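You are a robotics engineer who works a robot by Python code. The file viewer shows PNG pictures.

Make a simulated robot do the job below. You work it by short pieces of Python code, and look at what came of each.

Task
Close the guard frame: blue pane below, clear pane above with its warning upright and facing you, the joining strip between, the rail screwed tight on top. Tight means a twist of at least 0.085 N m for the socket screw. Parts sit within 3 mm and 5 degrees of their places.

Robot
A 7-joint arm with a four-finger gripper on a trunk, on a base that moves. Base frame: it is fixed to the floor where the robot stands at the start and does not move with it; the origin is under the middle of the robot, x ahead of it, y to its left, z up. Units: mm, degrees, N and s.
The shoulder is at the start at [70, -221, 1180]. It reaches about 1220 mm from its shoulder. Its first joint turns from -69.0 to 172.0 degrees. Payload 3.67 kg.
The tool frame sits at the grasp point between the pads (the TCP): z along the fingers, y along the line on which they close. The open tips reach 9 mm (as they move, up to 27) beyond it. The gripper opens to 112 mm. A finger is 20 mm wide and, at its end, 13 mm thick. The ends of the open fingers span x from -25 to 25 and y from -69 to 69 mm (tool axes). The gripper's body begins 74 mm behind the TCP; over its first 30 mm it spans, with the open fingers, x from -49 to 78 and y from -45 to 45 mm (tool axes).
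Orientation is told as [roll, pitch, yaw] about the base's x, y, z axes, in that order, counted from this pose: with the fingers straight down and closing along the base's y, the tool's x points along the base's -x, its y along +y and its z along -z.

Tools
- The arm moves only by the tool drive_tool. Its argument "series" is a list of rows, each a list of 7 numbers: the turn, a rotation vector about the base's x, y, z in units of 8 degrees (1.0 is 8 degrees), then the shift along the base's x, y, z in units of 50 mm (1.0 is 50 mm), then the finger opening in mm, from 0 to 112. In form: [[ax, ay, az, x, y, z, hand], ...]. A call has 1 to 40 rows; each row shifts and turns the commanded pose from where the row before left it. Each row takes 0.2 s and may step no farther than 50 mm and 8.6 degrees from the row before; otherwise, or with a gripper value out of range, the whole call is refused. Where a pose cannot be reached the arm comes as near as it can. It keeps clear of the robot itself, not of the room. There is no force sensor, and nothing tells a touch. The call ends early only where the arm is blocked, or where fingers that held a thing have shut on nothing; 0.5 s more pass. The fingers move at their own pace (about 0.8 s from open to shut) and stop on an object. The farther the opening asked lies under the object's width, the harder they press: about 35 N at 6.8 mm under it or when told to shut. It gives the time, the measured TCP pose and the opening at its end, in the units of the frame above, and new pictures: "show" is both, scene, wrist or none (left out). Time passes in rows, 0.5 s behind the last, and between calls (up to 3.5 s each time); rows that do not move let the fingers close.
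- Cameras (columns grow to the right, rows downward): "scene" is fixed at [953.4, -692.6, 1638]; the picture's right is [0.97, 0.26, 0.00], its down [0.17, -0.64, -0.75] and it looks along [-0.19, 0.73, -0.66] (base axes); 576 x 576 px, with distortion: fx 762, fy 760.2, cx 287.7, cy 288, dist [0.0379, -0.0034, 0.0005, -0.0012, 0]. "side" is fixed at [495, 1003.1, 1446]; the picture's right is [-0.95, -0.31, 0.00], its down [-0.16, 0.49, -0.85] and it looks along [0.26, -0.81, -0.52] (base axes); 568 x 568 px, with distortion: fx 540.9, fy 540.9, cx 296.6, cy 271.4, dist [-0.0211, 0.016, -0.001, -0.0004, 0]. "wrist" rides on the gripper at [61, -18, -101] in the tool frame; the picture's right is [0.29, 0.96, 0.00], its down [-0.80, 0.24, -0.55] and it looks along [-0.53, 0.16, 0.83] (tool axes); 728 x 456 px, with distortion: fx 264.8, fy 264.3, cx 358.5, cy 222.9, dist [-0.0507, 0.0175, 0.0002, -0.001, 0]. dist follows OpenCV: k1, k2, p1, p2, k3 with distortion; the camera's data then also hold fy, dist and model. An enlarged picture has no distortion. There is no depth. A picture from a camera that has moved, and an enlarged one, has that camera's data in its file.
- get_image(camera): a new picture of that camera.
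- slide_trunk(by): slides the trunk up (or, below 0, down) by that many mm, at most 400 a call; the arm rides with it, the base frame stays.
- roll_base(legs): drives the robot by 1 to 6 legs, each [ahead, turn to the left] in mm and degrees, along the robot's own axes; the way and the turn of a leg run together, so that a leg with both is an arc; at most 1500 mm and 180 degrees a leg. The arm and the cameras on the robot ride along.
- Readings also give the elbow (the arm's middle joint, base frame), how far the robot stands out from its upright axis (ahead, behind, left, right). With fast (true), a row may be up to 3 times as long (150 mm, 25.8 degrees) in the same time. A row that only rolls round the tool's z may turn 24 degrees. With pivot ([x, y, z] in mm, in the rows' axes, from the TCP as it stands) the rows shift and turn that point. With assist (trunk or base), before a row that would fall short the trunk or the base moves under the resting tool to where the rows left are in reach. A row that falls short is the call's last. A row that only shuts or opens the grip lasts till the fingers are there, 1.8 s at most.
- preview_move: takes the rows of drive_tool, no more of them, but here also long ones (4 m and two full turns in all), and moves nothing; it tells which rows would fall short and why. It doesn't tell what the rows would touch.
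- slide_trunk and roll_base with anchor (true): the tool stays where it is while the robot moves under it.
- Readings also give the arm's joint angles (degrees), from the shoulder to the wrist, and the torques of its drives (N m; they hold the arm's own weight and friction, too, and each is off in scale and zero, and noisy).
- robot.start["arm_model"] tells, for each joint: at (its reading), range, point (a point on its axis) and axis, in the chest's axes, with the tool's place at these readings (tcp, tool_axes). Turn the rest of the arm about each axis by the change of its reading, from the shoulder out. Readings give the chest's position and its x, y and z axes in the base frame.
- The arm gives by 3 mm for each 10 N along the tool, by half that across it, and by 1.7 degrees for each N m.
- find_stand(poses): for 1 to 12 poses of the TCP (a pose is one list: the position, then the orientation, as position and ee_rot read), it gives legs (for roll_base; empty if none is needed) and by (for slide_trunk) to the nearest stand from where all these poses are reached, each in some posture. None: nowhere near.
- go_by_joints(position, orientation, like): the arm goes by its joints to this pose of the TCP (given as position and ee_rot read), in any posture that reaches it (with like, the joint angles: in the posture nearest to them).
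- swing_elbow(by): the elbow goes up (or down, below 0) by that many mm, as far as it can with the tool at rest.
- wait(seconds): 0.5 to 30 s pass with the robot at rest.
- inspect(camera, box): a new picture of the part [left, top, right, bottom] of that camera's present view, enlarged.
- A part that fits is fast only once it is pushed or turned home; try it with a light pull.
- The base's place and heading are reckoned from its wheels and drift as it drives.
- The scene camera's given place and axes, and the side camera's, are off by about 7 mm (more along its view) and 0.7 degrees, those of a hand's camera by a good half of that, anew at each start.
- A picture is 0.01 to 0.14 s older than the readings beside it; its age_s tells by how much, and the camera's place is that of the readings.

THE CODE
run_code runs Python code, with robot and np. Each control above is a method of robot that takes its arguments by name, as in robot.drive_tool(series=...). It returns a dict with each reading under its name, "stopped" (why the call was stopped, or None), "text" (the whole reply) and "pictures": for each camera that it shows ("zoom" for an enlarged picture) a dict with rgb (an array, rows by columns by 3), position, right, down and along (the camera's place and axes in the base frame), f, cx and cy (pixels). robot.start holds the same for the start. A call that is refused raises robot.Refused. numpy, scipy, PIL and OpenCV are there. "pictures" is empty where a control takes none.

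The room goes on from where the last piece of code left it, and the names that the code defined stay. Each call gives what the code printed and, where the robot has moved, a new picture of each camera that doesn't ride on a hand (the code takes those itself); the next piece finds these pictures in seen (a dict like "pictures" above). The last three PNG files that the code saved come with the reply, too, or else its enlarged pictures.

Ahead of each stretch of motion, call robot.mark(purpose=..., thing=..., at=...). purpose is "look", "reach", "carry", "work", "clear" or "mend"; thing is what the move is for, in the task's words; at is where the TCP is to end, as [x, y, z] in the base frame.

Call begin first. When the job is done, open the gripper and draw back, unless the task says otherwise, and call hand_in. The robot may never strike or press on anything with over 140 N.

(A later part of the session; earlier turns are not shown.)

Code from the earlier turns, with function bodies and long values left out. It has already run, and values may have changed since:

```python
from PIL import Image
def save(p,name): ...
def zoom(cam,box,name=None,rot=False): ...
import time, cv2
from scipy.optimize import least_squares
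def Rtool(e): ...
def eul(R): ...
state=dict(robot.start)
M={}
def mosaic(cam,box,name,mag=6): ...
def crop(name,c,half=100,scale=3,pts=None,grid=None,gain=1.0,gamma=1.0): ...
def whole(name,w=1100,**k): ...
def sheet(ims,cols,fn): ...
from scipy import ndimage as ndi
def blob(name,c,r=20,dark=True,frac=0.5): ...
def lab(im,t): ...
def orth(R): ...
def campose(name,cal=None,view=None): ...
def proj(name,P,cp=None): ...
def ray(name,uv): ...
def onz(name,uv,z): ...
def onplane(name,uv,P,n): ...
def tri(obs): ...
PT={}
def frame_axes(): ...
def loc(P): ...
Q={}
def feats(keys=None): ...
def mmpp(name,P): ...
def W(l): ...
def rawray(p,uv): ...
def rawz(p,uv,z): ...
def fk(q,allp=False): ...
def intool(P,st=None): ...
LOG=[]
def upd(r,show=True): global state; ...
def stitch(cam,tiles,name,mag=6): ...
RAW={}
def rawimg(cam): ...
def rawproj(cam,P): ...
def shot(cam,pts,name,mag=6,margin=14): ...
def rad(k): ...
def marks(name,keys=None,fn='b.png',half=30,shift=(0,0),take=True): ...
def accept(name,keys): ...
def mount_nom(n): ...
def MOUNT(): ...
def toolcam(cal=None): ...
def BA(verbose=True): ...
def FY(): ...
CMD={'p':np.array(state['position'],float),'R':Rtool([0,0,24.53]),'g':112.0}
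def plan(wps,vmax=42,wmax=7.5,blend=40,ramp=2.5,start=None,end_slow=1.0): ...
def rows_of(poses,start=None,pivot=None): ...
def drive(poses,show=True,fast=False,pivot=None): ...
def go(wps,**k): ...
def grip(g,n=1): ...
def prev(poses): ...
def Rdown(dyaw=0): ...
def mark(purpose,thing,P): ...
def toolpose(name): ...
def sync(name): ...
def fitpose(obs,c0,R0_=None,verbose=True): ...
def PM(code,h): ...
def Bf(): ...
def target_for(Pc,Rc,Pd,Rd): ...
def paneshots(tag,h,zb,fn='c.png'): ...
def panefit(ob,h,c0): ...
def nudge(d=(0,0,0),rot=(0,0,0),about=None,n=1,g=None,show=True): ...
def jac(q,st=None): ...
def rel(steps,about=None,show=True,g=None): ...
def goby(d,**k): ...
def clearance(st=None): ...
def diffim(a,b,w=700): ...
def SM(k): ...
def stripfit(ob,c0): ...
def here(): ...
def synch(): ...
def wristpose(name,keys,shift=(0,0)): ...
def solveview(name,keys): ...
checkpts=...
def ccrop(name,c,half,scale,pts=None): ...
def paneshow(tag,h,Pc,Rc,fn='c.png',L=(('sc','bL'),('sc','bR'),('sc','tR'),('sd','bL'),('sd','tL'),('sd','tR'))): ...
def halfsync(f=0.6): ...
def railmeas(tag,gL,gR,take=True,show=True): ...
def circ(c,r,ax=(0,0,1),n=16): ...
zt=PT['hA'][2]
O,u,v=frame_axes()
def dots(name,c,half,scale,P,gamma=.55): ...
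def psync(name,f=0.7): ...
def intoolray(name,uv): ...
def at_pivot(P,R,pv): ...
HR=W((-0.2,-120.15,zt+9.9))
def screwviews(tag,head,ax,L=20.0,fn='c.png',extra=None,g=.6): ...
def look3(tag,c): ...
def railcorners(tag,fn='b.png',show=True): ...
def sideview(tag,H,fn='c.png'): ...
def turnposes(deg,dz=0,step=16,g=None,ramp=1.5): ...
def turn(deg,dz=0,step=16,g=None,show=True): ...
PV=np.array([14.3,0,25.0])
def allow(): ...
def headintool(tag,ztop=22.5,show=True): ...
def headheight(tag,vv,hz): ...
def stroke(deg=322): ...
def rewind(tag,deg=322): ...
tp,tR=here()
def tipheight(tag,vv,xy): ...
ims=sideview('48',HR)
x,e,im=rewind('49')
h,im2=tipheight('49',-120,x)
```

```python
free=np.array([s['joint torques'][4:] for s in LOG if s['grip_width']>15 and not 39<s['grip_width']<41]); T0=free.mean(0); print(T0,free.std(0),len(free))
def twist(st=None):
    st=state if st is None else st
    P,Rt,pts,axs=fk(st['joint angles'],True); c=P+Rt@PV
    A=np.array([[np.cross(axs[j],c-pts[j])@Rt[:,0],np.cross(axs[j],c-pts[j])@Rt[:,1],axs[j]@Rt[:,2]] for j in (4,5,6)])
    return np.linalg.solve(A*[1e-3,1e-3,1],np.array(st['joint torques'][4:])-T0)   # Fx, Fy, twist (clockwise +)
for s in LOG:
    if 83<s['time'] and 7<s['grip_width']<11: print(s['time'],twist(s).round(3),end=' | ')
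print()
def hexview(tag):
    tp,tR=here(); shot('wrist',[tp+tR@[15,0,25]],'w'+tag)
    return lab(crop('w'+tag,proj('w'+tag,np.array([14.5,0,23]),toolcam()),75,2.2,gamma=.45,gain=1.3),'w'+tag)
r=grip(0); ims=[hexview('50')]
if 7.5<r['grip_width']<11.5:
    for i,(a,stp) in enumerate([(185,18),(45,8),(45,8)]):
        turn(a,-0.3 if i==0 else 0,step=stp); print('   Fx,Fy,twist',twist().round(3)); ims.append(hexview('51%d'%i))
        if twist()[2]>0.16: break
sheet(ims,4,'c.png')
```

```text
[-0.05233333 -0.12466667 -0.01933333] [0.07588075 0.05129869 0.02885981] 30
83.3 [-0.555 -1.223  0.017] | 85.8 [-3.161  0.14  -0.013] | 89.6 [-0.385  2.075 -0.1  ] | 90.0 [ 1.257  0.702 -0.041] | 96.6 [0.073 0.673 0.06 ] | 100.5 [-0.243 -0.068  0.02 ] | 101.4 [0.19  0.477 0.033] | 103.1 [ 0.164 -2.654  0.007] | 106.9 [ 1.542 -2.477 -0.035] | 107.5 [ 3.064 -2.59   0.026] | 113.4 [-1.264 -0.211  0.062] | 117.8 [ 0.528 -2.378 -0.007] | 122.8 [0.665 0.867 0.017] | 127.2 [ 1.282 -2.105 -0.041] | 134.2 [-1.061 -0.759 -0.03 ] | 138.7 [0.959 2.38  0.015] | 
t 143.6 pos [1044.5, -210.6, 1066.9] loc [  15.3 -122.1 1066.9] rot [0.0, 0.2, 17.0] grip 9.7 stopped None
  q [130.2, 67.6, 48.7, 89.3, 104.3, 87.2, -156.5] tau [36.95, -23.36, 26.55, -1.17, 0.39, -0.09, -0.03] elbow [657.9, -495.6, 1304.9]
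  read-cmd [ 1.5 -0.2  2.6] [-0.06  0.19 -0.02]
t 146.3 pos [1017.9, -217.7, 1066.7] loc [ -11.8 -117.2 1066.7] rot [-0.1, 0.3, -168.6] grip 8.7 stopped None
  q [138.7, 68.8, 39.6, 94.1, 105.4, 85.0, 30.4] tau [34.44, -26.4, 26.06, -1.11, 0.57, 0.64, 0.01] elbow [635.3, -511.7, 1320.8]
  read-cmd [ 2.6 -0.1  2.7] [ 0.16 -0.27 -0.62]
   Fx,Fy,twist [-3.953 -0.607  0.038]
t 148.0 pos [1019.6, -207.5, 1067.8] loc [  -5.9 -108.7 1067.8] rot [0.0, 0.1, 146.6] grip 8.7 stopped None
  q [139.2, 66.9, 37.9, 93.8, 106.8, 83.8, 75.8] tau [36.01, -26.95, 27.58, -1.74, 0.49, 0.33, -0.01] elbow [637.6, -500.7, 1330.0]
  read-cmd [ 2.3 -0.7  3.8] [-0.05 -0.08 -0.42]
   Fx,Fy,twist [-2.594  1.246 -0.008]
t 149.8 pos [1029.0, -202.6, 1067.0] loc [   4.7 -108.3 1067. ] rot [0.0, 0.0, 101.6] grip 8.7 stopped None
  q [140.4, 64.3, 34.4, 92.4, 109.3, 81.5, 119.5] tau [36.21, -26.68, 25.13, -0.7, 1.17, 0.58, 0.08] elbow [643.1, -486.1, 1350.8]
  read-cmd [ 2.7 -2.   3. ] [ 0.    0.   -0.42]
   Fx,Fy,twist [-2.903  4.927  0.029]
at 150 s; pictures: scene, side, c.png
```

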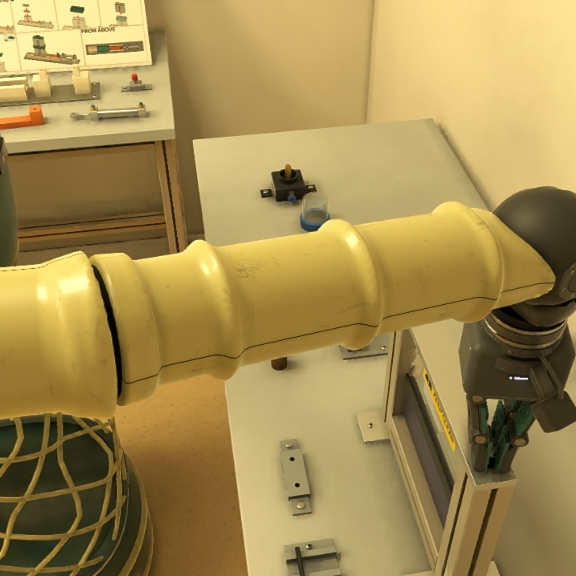

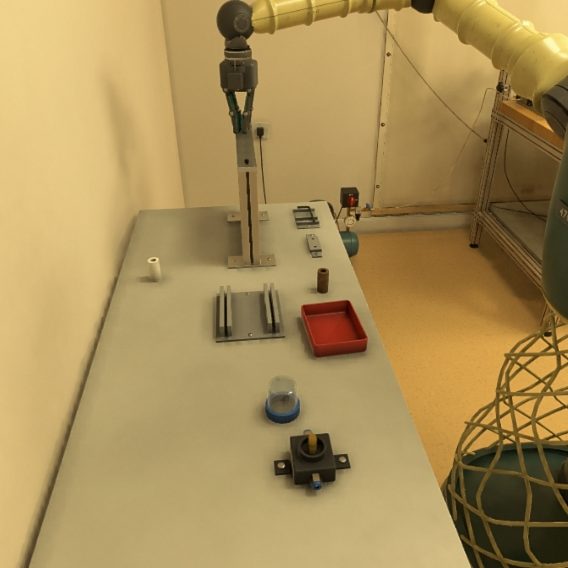

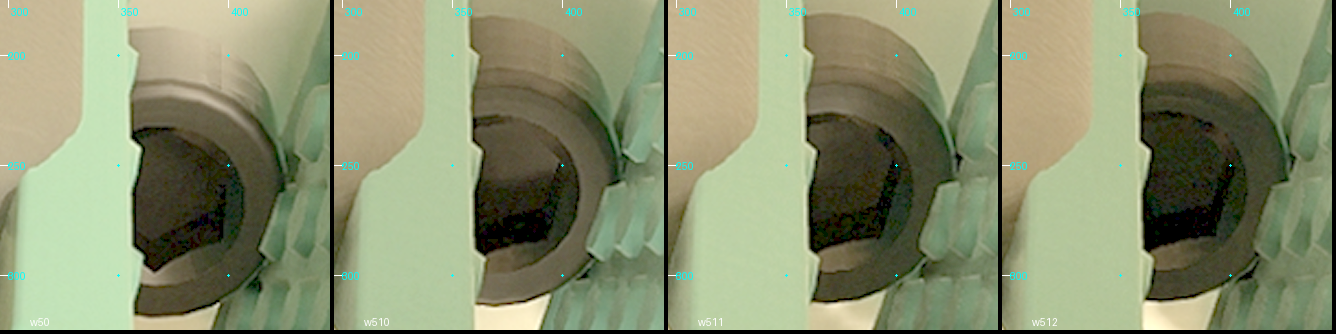

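```python
turn(45,0,step=8); print('   Fx,Fy,twist',twist().round(3)); ims=[ims[-1],hexview('52')]+headheight('52',-120,6.0)
sheet(ims,4,'c.png')
```

```text
t 151.5 pos [1039.3, -201.8, 1068.3] loc [  14.4 -112.  1068.3] rot [-0.1, -0.1, 56.8] grip 10.1 stopped None
  q [142.0, 61.6, 30.0, 90.6, 112.2, 78.9, 162.3] tau [36.32, -28.09, 25.34, -2.52, 0.98, 0.08, 0.07] elbow [648.3, -475.6, 1367.6]
  read-cmd [2.2 0.8 4.3] [ 0.03 -0.14 -0.22]
   Fx,Fy,twist [-0.485  4.25   0.029]
at 152 s; pictures: scene, side, c.png
```

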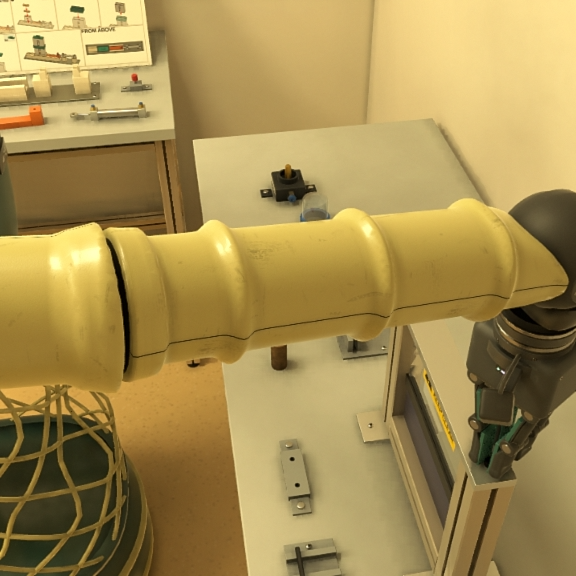

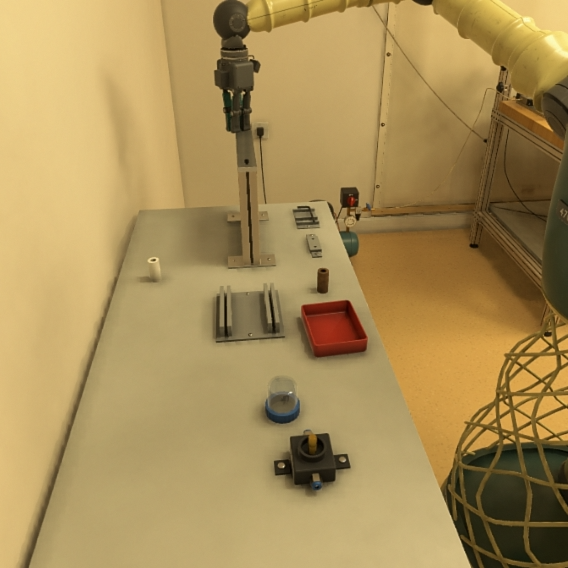

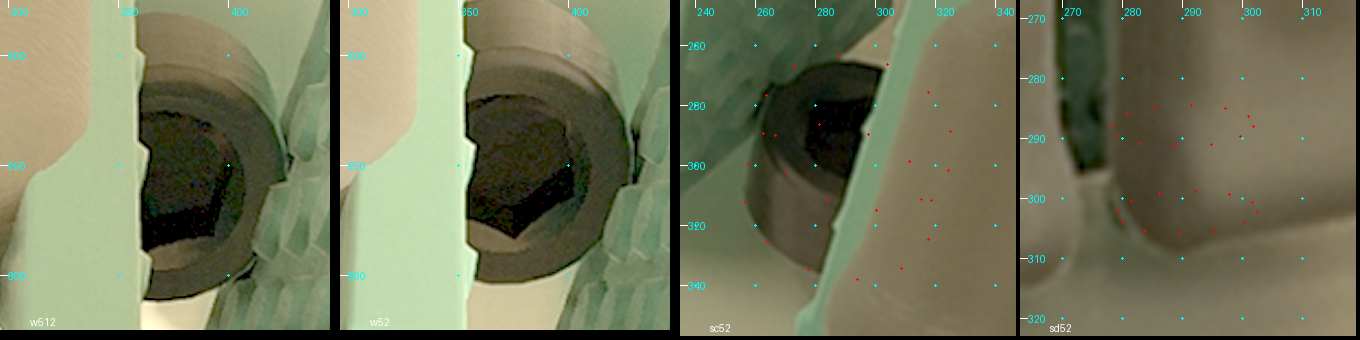

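```python
mark('clear','socket screw',CMD['p']+[0,0,22])
drive([(CMD['p'],CMD['R'],22)])
x,e,im0=headintool('53',ztop=22.0)
if state['grip_width']>18:
    pt=W((0,-120,0))-CMD['R']@[x[0],x[1],0]; print('offset',((pt-CMD['p'])@Bf())[:2])
    CMD['p']=np.r_[CMD['p'][:2]+0.8*(pt-CMD['p'])[:2],CMD['p'][2]+3.1]
    PV=np.array([14.5,0,25.0]); zr=zt+9.9; tv=[14.5,0,26.9]
    mark('reach','socket screw',at_pivot(W((0,120,zr+4.5)),Rdown(105),tv))
    wp=[(-120,22,-225),(-60,24,-110),(60,24,10),(120,22,95),(120,4.5,105)]
    ps=plan([(at_pivot(W((0,a,zr+b)),Rdown(c),tv),Rdown(c),22) for a,b,c in wp],vmax=22,wmax=22,blend=[7,20,20,7],ramp=2)
    prev(ps); drive(ps,fast=True)
    x,e,im=headintool('54'); h,im2=tipheight('54',120,x); sheet([im0,im,im2],3,'c.png')
```

```text
t 152.3 pos [1038.5, -203.0, 1069.0] loc [  13.1 -112.7 1069. ] rot [0.3, 0.2, 56.7] grip 21.6 stopped None
  q [141.8, 61.4, 30.0, 90.3, 112.6, 79.2, 162.2] tau [36.38, -28.07, 25.13, -4.38, 0.04, -0.08, -0.06] elbow [648.5, -473.7, 1365.5]
  read-cmd [ 1.4 -0.4  5. ] [-0.    0.36 -0.32]
head in tool [12.61  5.44] res 65.5
offset [ 1.58411279 -6.25388565]
19 every row is in reach
t 157.0 pos [936.2, 15.1, 1070.7] loc [  13.5  128.2 1070.7] rot [0.1, 0.2, 39.8] grip 22.0 stopped None
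  q [122.2, 56.6, 60.3, 104.1, 106.3, 84.2, -153.1] tau [40.66, -14.21, 25.66, -2.15, 0.09, -0.25, -0.01] elbow [715.0, -411.0, 1329.1]
  read-cmd [-2.3  3.8  0.2] [-0.05  0.22 -0.43]
head in tool [14.35 -6.03] res 10.0
tip height [4.1 4.  4.  4. ]
at 157 s; pictures: scene, side, c.png
```

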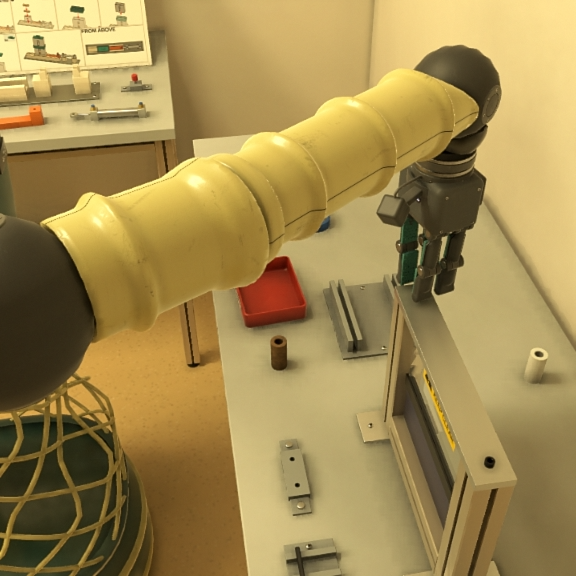

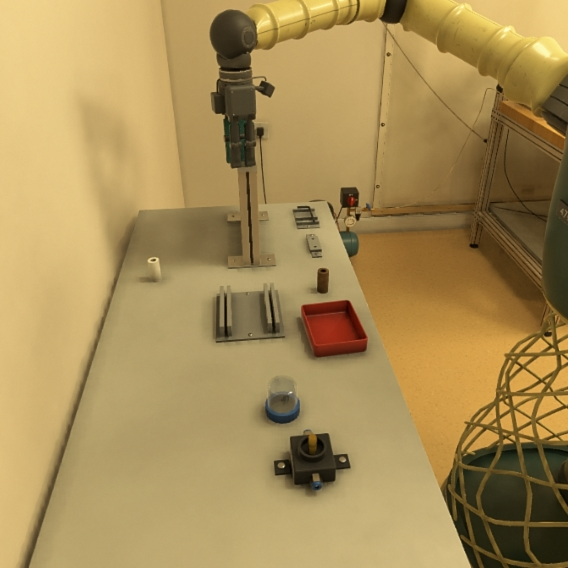

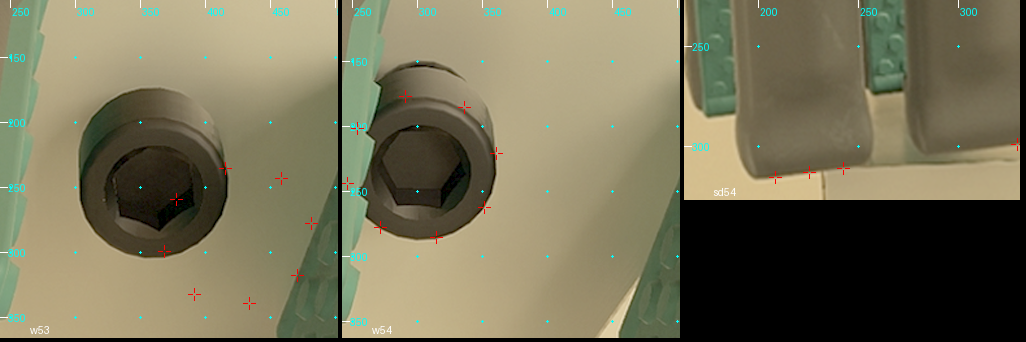

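```python
def headintool(tag,ztop=22.5,show=True):
    n='w'+tag; tp,tR=here(); shot('wrist',[tp+tR@[15,0,25]],n); m=M[n]; cp=toolcam()
    c=proj(n,np.array([15,0,ztop+3]),cp); im=cv2.GaussianBlur(m['rgb'],(0,0),1.2).astype(np.float32)
    yy,xx=np.mgrid[:im.shape[0],:im.shape[1]]; d2=(xx-c[0])**2+(yy-c[1])**2; near=d2<130**2
    ng=im[...,1]<im[...,0]*1.06+3; g=im.mean(2); bg=np.percentile(g[near&ng],85)
    mk=ndi.binary_opening(ndi.binary_fill_holes(near&ng&(g<bg*0.55)),iterations=6); lb,k=ndi.label(mk)
    mk=lb==(1+np.argmax(ndi.sum(mk&(d2<55**2),lb,range(1,k+1)))); ys,xs=np.nonzero(mk)
    dirs=np.array([[np.cos(a),np.sin(a)] for a in np.radians([0,30,60,90,120,150,180])]); sup=(np.c_[xs,ys]@dirs.T).max(0)
    def mod(x): return proj(n,np.r_[circ([x[0],x[1],ztop+0.5],4.95,n=48),circ([x[0],x[1],ztop],4.45,n=48)],cp)
    s=least_squares(lambda x:(mod(x)@dirs.T).max(0)-sup,[15,0],loss='soft_l1')
    print('head in tool',s.x.round(2),'res',np.abs(s.fun).max().round(1))
    return s.x,np.abs(s.fun).max(),lab(crop(n,c,130,1.3,mod(s.x)[:48:6],gamma=.55),n)
def rewind(tag,deg=322,dz=0,ztop=22.0):
    drive([(CMD['p'],CMD['R'],19)],show=False)
    if state['grip_width']<15: raise RuntimeError('not open')
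    turn(-deg,dz,step=24,show=False)
    return headintool(tag,ztop)
d=(CMD['R']@[0,-5.7,0])@Bf()
rel([tuple(d*.5),tuple(d*.5)],g=19); CMD['p']=CMD['p']-Bf()@d
x,e,im=headintool('55',22); h,im2=tipheight('55',120,x); ims=[im,im2]
gap=3.1
if e<4 and np.linalg.norm(x-PV[:2])<2.2 and gap-0.5<h<gap+2.5:
    mark('work','socket screw',CMD['p'])
    r=stroke(320); print('   Fx,Fy,twist',twist().round(3)); gap-=0.88
    x,e,im=rewind('56',320,dz=-(h-gap-0.88-1.0)); h,im2=tipheight('56',120,x); ims+=[im,im2]
sheet(ims,4,'c.png')
```

```text
t 157.8 pos [938.0, 10.5, 1070.7] loc [  13.2  123.3 1070.7] rot [0.2, 0.1, 39.8] grip 18.8 stopped None
  q [122.3, 57.0, 60.2, 103.8, 106.2, 84.4, -153.7] tau [41.76, -13.78, 26.83, -2.22, -0.01, -0.12, -0.01] elbow [711.7, -412.4, 1330.5]
  read-cmd [-4.2  3.6  0.2] [ 0.09  0.21 -0.43]
head in tool [13.02  0.13] res 0.5
tip height [3.9 0.8 3.8 3.7]
t 158.7 pos [938.3, 10.9, 1071.0] loc [  13.7  123.5 1071. ] rot [0.2, 0.1, 39.8] grip 9.3 stopped None
  q [122.3, 57.0, 60.2, 103.8, 106.3, 84.3, -153.7] tau [42.33, -13.17, 26.52, -2.46, -0.05, -0.15, 0.0] elbow [711.7, -412.4, 1330.5]
  read-cmd [-0.2 -0.4  0.5] [ 0.09  0.21 -0.43]
t 163.1 pos [931.0, 16.4, 1070.2] loc [   9.4  131.6 1070.2] rot [0.3, 0.1, 79.9] grip 8.7 stopped None
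  q [142.5, 43.5, 29.0, 104.7, 122.4, 66.3, 159.0] tau [42.73, -17.2, 23.41, -6.47, 0.09, -0.45, -0.04] elbow [671.7, -349.3, 1468.2]
  read-cmd [1.1 0.2 0.6] [-0.05  0.31 -0.33]
   Fx,Fy,twist [-1.471  0.15  -0.023]
head in tool [14.47 -0.  ] res 1.6
tip height [5.4 0.9 5.5 5.5]
at 167 s; pictures: scene, side, c.png
```

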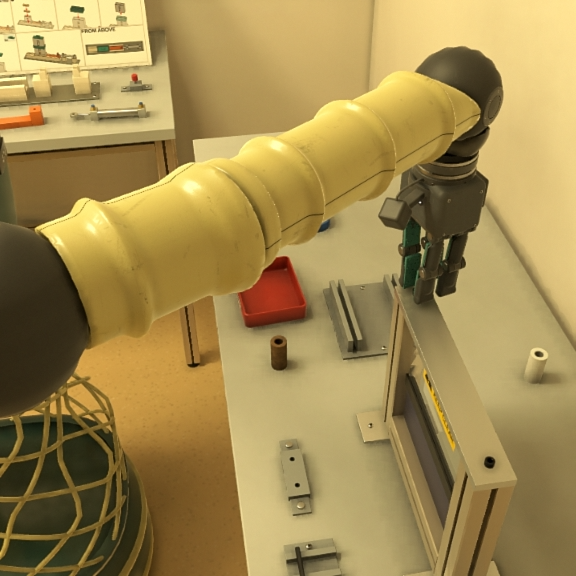

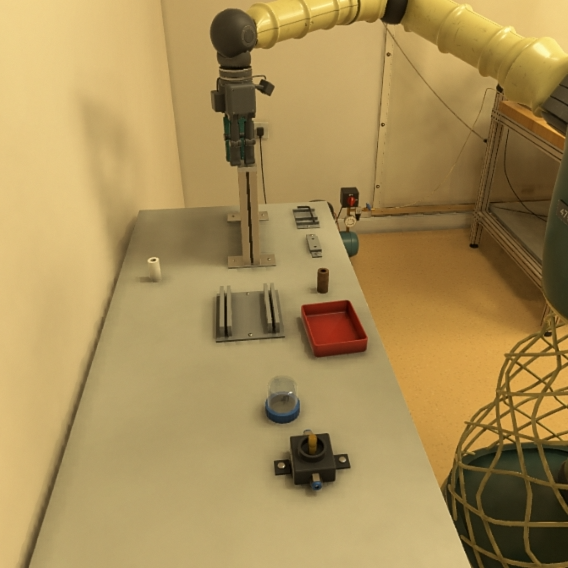

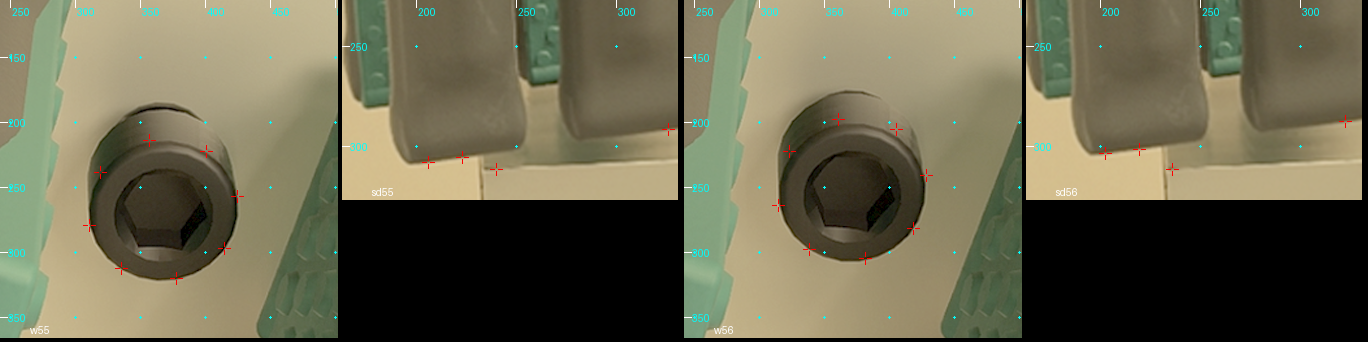

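```python
ims=[]
for i in range(2):
    want=max(gap+0.9,2.3)
    if abs(h-want)>1.2: rel([(0,0,want-h)],show=False)
    r=stroke(320); print('   Fx,Fy,twist',twist().round(3)); gap-=0.88
    x,e,im=rewind('57%d'%i,320,dz=-1.2); h,im2=tipheight('57%d'%i,120,x); ims+=[im,im2]
    if e>4 or np.linalg.norm(x-PV[:2])>2.5: print('off'); break
print(gap,h)
sheet(ims,4,'c.png')
```

```text
t 168.4 pos [938.6, 10.2, 1070.9] loc [  13.6  122.7 1070.9] rot [0.1, -0.1, 39.9] grip 9.4 stopped None
  q [122.2, 57.1, 60.4, 104.0, 106.0, 84.3, -153.7] tau [41.91, -13.35, 26.59, -2.52, -0.34, -0.13, -0.05] elbow [715.6, -414.5, 1330.8]
  read-cmd [ 0.1 -1.1  3.2] [ 0.14 -0.01 -0.33]
t 172.8 pos [931.7, 15.7, 1070.4] loc [   9.7  130.7 1070.4] rot [-0.1, -0.1, 79.9] grip 8.9 stopped None
  q [142.1, 43.9, 29.5, 104.9, 121.6, 66.3, 159.3] tau [42.28, -17.32, 21.75, -5.33, 0.08, 0.21, -0.07] elbow [675.0, -352.3, 1465.3]
  read-cmd [ 1.8 -0.5  3.6] [ 0.08 -0.12 -0.33]
   Fx,Fy,twist [ 1.031  1.113 -0.067]
head in tool [12.56  0.14] res 0.8
tip height [1.3 0.8 1.2 1.2]
t 177.5 pos [939.3, 9.3, 1069.1] loc [  13.9  121.6 1069.1] rot [0.2, 0.1, 39.8] grip 9.9 stopped None
  q [122.4, 56.9, 60.0, 103.9, 106.3, 84.1, -153.7] tau [41.41, -14.09, 26.42, -1.91, 0.23, -0.09, 0.0] elbow [712.2, -412.9, 1333.4]
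  read-cmd [ 0.8 -2.   3.5] [ 0.09  0.21 -0.43]
t 181.9 pos [930.1, 15.9, 1068.4] loc [   8.4  131.5 1068.4] rot [-0.1, -0.3, 79.7] grip 8.8 stopped None
  q [141.9, 44.6, 30.2, 105.1, 121.0, 66.6, 159.9] tau [41.31, -16.13, 20.22, -4.26, 0.43, 0.56, -0.06] elbow [674.7, -354.6, 1461.9]
  read-cmd [ 0.2 -0.3  3.7] [ 0.28 -0.15 -0.53]
   Fx,Fy,twist [ 1.851  3.024 -0.084]
head in tool [13.41  0.2 ] res 1.2
tip height [-1.7 -0.  -0.  -0. ]
0.4600000000000003 -0.020401984695308795
at 186 s; pictures: scene, side, c.png
```

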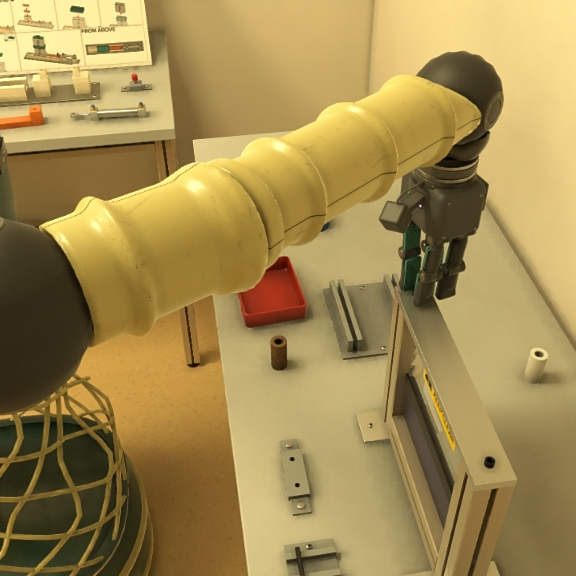

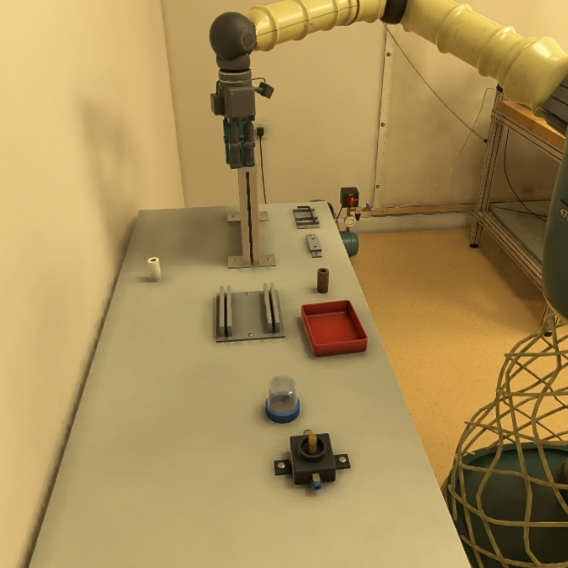

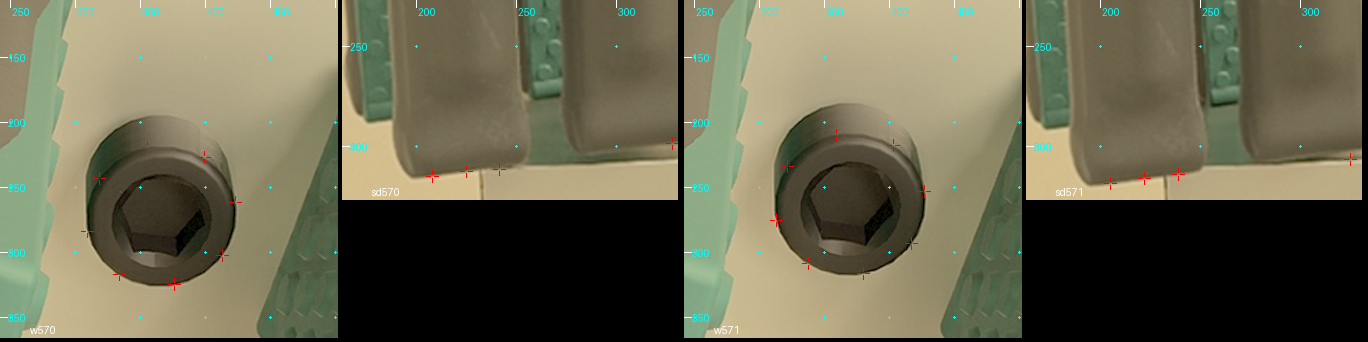

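```python
rel([(0,0,1.8)],show=False)
r=grip(0); ims=[hexview('58')]
if 7.5<r['grip_width']<11.5:
    turn(105,-0.2,step=16); print('   Fx,Fy,twist',twist().round(3)); ims.append(hexview('59')); ims+=headheight('59b',120,6.2)
sheet(ims,4,'c.png')
```

```text
t 187.2 pos [938.3, 9.8, 1068.7] loc [  13.2  122.5 1068.7] rot [0.1, 0.2, 39.8] grip 9.8 stopped None
  q [122.4, 56.8, 59.9, 103.8, 106.2, 84.2, -153.7] tau [40.91, -14.36, 26.06, -2.77, -0.03, -0.42, -0.06] elbow [712.1, -409.1, 1332.0]
  read-cmd [-0.2 -1.5  3.4] [-0.05  0.22 -0.43]
t 189.2 pos [934.3, -9.7, 1069.3] loc [   1.3  106.6 1069.3] rot [0.4, 0.5, -65.3] grip 9.8 stopped None
  q [128.2, 58.0, 52.8, 105.5, 107.9, 81.2, -50.3] tau [40.75, -14.15, 25.26, -3.56, -0.41, 0.85, -0.08] elbow [697.1, -427.8, 1348.7]
  read-cmd [0.7 1.5 4.2] [ 0.62 -0.15 -0.53]
   Fx,Fy,twist [-3.626 -2.129 -0.03 ]
at 189 s; pictures: scene, side, c.png
```

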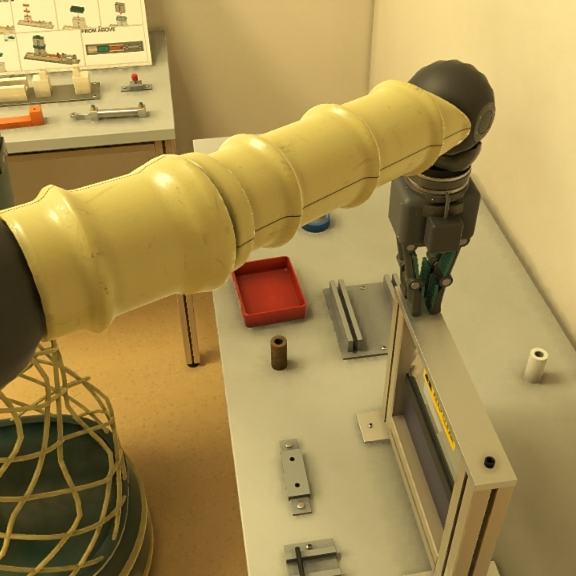

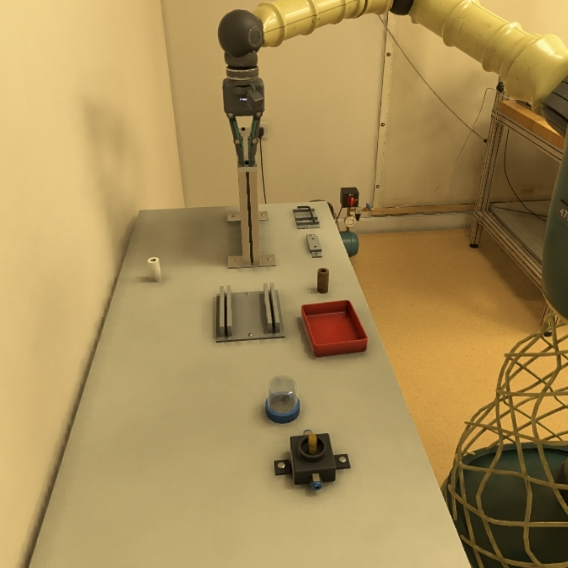

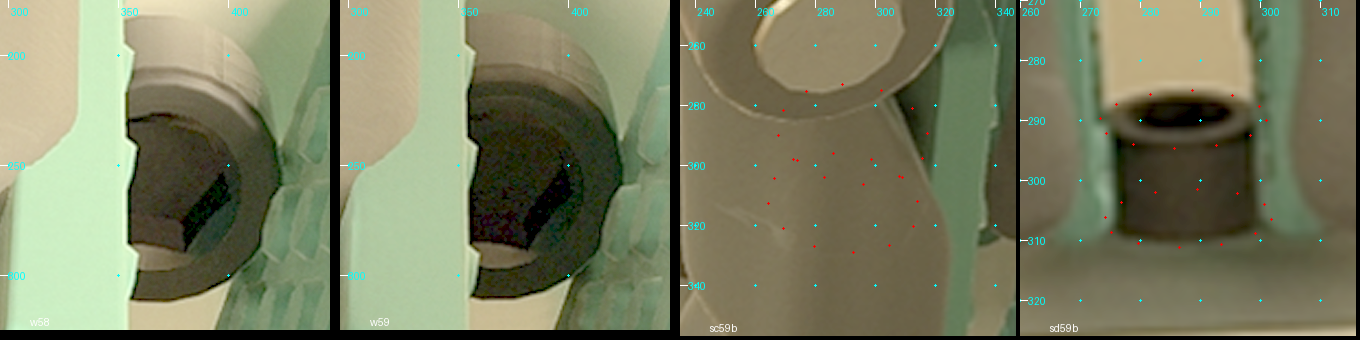

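```python
ims=[ims[1]]
turn(165,-0.3,step=16); print('   Fx,Fy,twist',twist().round(3)); ims.append(hexview('60'))
turn(40,0,step=8); print('   Fx,Fy,twist',twist().round(3)); ims.append(hexview('61')); ims+=headheight('61b',120,6.0)[:1]
sheet(ims,4,'c.png')
```

```text
t 191.9 pos [918.5, 12.3, 1067.7] loc [  -3.7  133.2 1067.7] rot [-0.1, 0.1, 130.1] grip 8.8 stopped None
  q [138.8, 49.3, 36.9, 106.9, 115.8, 71.3, 113.4] tau [39.45, -16.07, 22.01, -5.33, -0.2, 0.14, 0.09] elbow [686.0, -384.1, 1429.3]
  read-cmd [ 0.4 -0.7  2.9] [-0.01 -0.14 -0.13]
   Fx,Fy,twist [1.144 0.675 0.1  ]
t 193.7 pos [928.5, 15.4, 1067.9] loc [   6.7  131.7 1067.9] rot [-0.1, 0.0, 89.7] grip 9.9 stopped None
  q [141.0, 45.7, 31.8, 105.4, 119.6, 67.8, 150.9] tau [40.89, -16.3, 21.21, -4.19, 0.55, 0.5, 0.03] elbow [676.1, -361.4, 1457.5]
  read-cmd [ 1.1 -1.   3.1] [-0.   -0.1  -0.53]
   Fx,Fy,twist [ 0.97   3.467 -0.001]
at 194 s; pictures: scene, side, c.png
```

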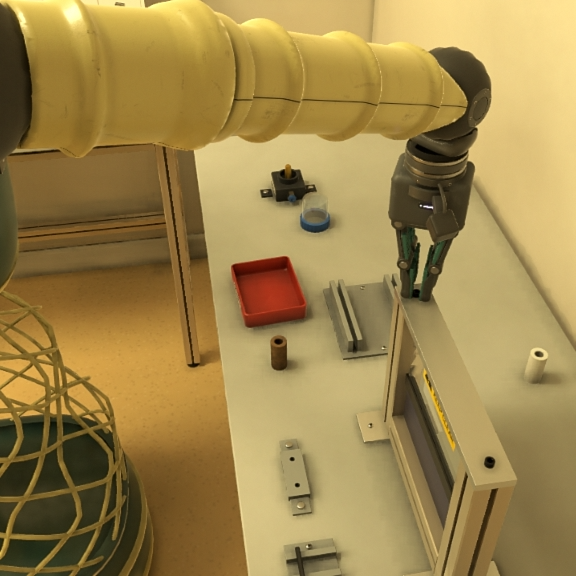

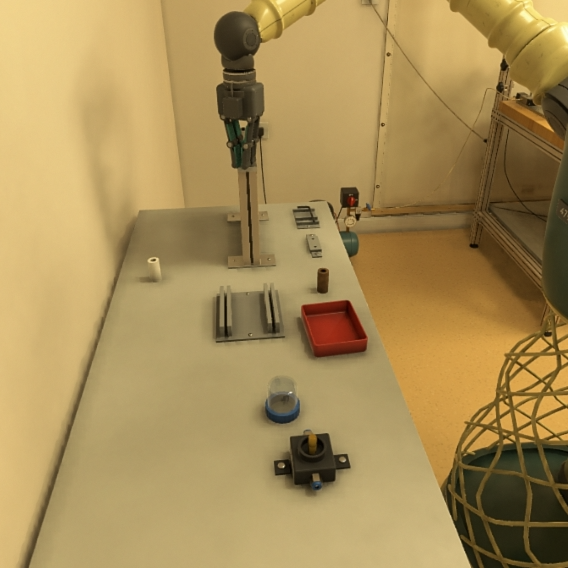

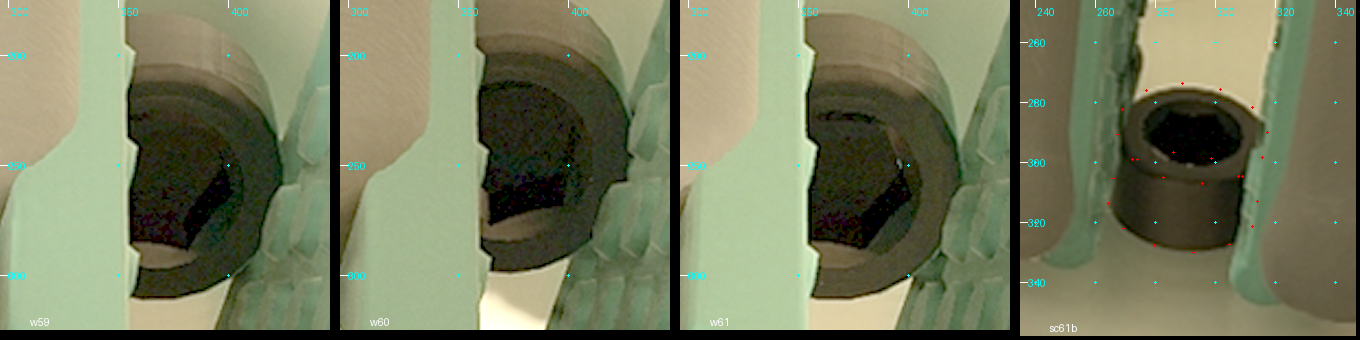

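```python
drive([(CMD['p'],CMD['R'],17)],show=False)
turn(-40,0,step=16,show=False); print('open',twist().round(3),state['grip_width'])
r=grip(0); ims=[hexview('62')]; print('   Fx,Fy,twist',twist().round(3)); ims+=headheight('62b',120,6.0)[:1]
if 7.5<r['grip_width']<11.5:
    for i,a in enumerate([7,4]):
        turn(a,0,step=3); print('   Fx,Fy,twist',twist().round(3)); ims.append(hexview('63%d'%i)); ims+=headheight('63b%d'%i,120,6.0)[:1]
sheet(ims[::2]+ims[1::2],3,'c.png')
```

```text
open [0.423 0.148 0.027] 16.8
t 196.0 pos [919.2, 12.0, 1070.0] loc [  -3.2  132.6 1070. ] rot [-0.3, 0.0, 130.2] grip 9.1 stopped None
  q [138.9, 49.5, 36.7, 106.9, 115.9, 71.1, 113.0] tau [39.25, -16.76, 21.94, -3.64, 0.41, 0.8, -0.03] elbow [682.8, -386.2, 1430.0]
  read-cmd [ 1.1 -1.   5.2] [ 0.19 -0.23 -0.03]
   Fx,Fy,twist [-0.373  4.233 -0.072]
t 197.1 pos [920.9, 14.2, 1068.9] loc [  -0.7  133.9 1068.9] rot [-0.4, 0.1, 123.6] grip 9.1 stopped None
  q [139.2, 49.1, 36.3, 106.9, 116.1, 70.7, 119.6] tau [39.94, -16.35, 22.03, -3.56, 0.99, 0.86, 0.22] elbow [679.5, -384.4, 1432.8]
  read-cmd [1.4 0.2 4.1] [ 0.14 -0.39  0.37]
   Fx,Fy,twist [-1.627  5.518  0.16 ]
t 197.8 pos [922.4, 13.8, 1068.5] loc [   0.5  132.9 1068.5] rot [-0.3, 0.0, 119.7] grip 9.2 stopped None
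  q [139.3, 48.6, 35.9, 106.5, 116.7, 70.6, 123.1] tau [41.01, -17.46, 22.98, -4.19, 0.65, 0.31, 0.14] elbow [682.1, -379.8, 1433.5]
  read-cmd [ 2.  -0.8  3.7] [ 0.15 -0.26  0.47]
   Fx,Fy,twist [-1.377  3.002  0.116]
at 198 s; pictures: scene, side, c.png
```

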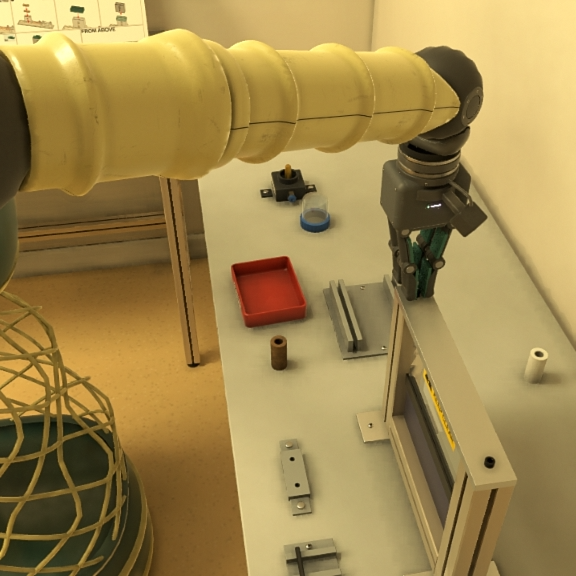

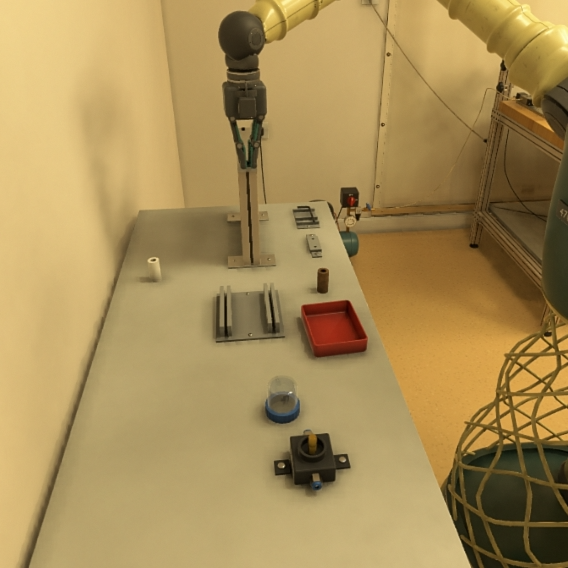

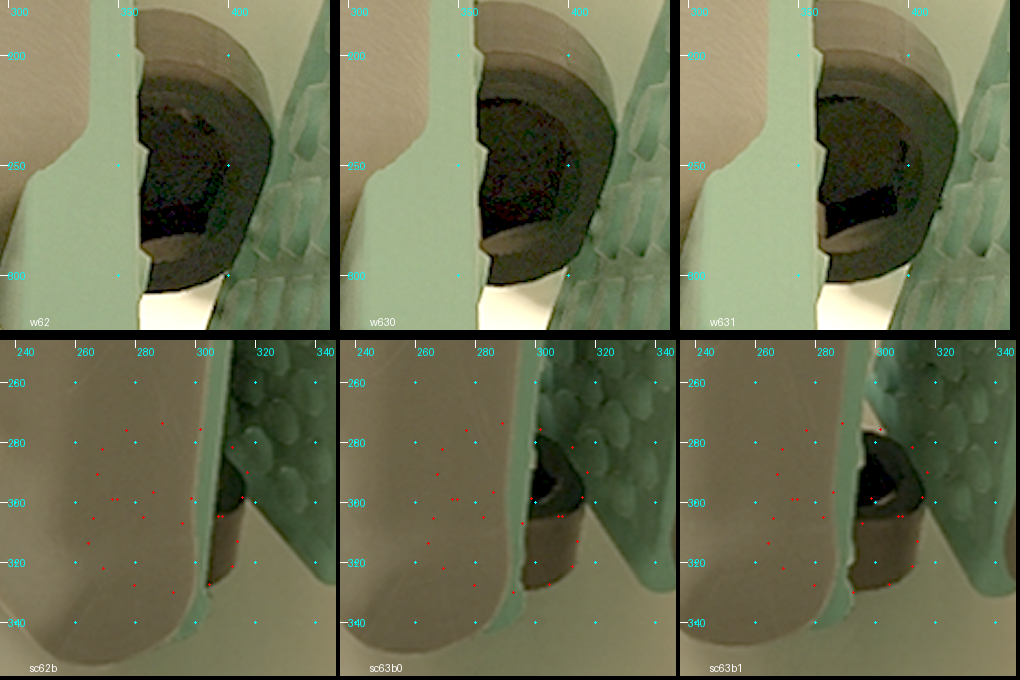

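```python
def hold(n):
    out=[]
    for i in range(n):
        c=state.get('cmd'); upd(robot.wait(seconds=0.5),False); state['cmd']=c; out.append(np.r_[twist(),state['joint torques'][6],state['grip_width']])
    out=np.array(out); print(out.round(3),'mean',out.mean(0).round(3)); return out
o=hold(4)
```

```text
[[-1.252  2.398  0.095  0.11   9.2  ]
 [-0.789  2.341  0.116  0.13   9.2  ]
 [-1.21   2.327  0.056  0.07   9.2  ]
 [-1.093  2.347  0.055  0.07   9.2  ]] mean [-1.086  2.353  0.08   0.095  9.2  ]
at 200 s; pictures: scene, side
```

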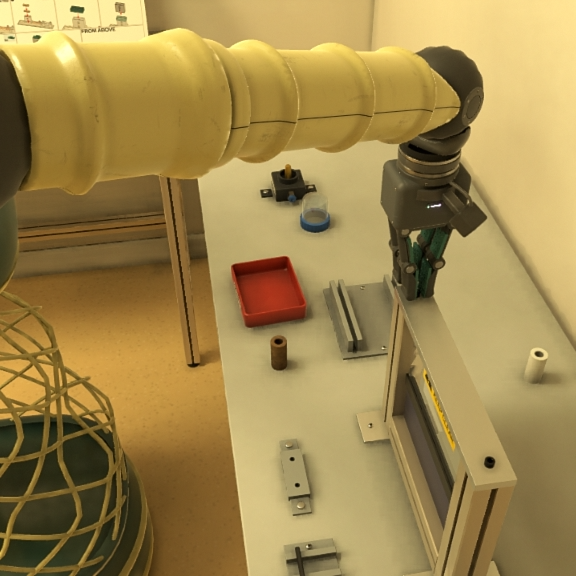

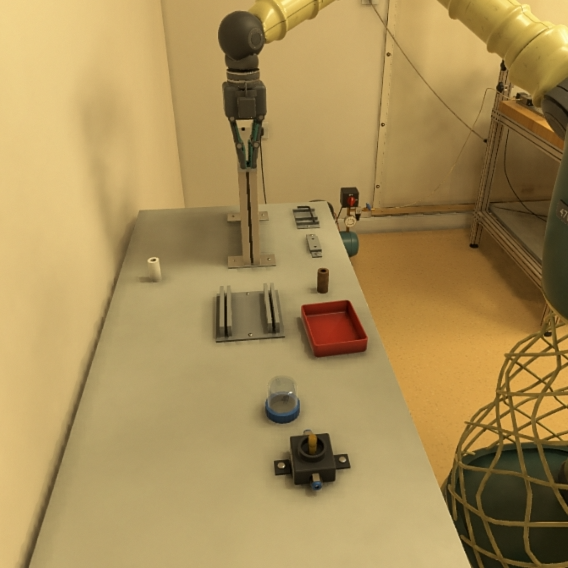

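```python
mark('clear','socket screw',CMD['p']+[0,0,30])
drive([(CMD['p'],CMD['R'],20)])
halfsync(0.8); feats(['key','rest'])
kl=loc(Q['key_long']); ku=(kl[0]+loc(Q['key_mark'])[0])/2; zbar=Q['rest_bar1'][2]
if state['grip_width']>16:
    l=loc(CMD['p']); mark('reach','hex key',W((ku,-100,zbar+27)))
    ps=plan([(W((l[0],l[1],1102)),None,20),(W((-75,l[1]-60,1102)),Rdown(-130),20),(W((ku,-90,1010)),Rdown(-60),20),(W((ku,-100,900)),Rdown(0),20),(W((ku,-100,zbar+27+13)),Rdown(0),20)],blend=[14,35,50,10],wmax=12,end_slow=1.6)
    prev(ps); drive(ps,fast=True); clearance()
    checkpts('64',[('wrist',[Q['key_long']],100),('wrist',[Q['key_mark']],100),('wrist',[PT['k1']],60),('side',[Q['key_short']],40),('scene',[W((0,120,zr+6))],30),('scene',[W((0,-120,zr+6))],36),('side',[W((0,120,zr+6))],20),('side',[W((0,-120,zr+6))],20)],cols=4,gamma=.5,sz=160)
    Image.fromarray(RAW['wrist']['rgb']).save('a.png')
```

```text
t 200.4 pos [920.5, 14.7, 1069.3] loc [  -0.8  134.5 1069.3] rot [-0.2, -0.1, 119.0] grip 19.9 stopped None
  q [139.4, 48.5, 35.8, 106.6, 116.8, 70.5, 123.9] tau [40.15, -17.46, 23.01, -5.33, 0.01, -0.08, 0.01] elbow [681.9, -378.0, 1434.7]
  read-cmd [0.1 0.1 4.5] [ 0.18 -0.13 -0.23]
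err [-0.24 -1.11  4.15] [ 0.1  -0.23 -0.25]
key_long [ 845.2 -222.3  813.6] [0.06, 0.15, 0.16] [-169.9  -47.7  813.6]
key_short [ 914.1 -292.2  813. ] [0.37, 0.37] [-137.4 -140.4  813. ]
key_mark [ 865.3 -264.8  816.5] [0.13, 0.13] [-169.9  -94.7  816.5]
rest_bar1 [ 833.5 -231.5  810.7] [0.18, 0.07, 0.12] [-184.5  -51.1  810.7]
20 every row is in reach
t 204.9 pos [868.2, -269.9, 851.9] loc [-169.5 -100.6  851.9] rot [0.1, 0.4, -64.8] grip 19.9 stopped None
  q [144.4, 91.6, 24.0, 115.1, 84.1, 79.8, -65.8] tau [19.84, -31.05, 25.66, 3.82, 0.04, -0.15, 0.0] elbow [533.5, -606.8, 1162.3]
  read-cmd [ 0.7 -0.4  1.2] [ 0.4   0.08 -0.03]
elbow loc [-616. -263. 1162.] forearm clearance A,B [np.float64(208.0), np.float64(109.0)]
at 205 s; pictures: scene, side, c.png, a.png
```

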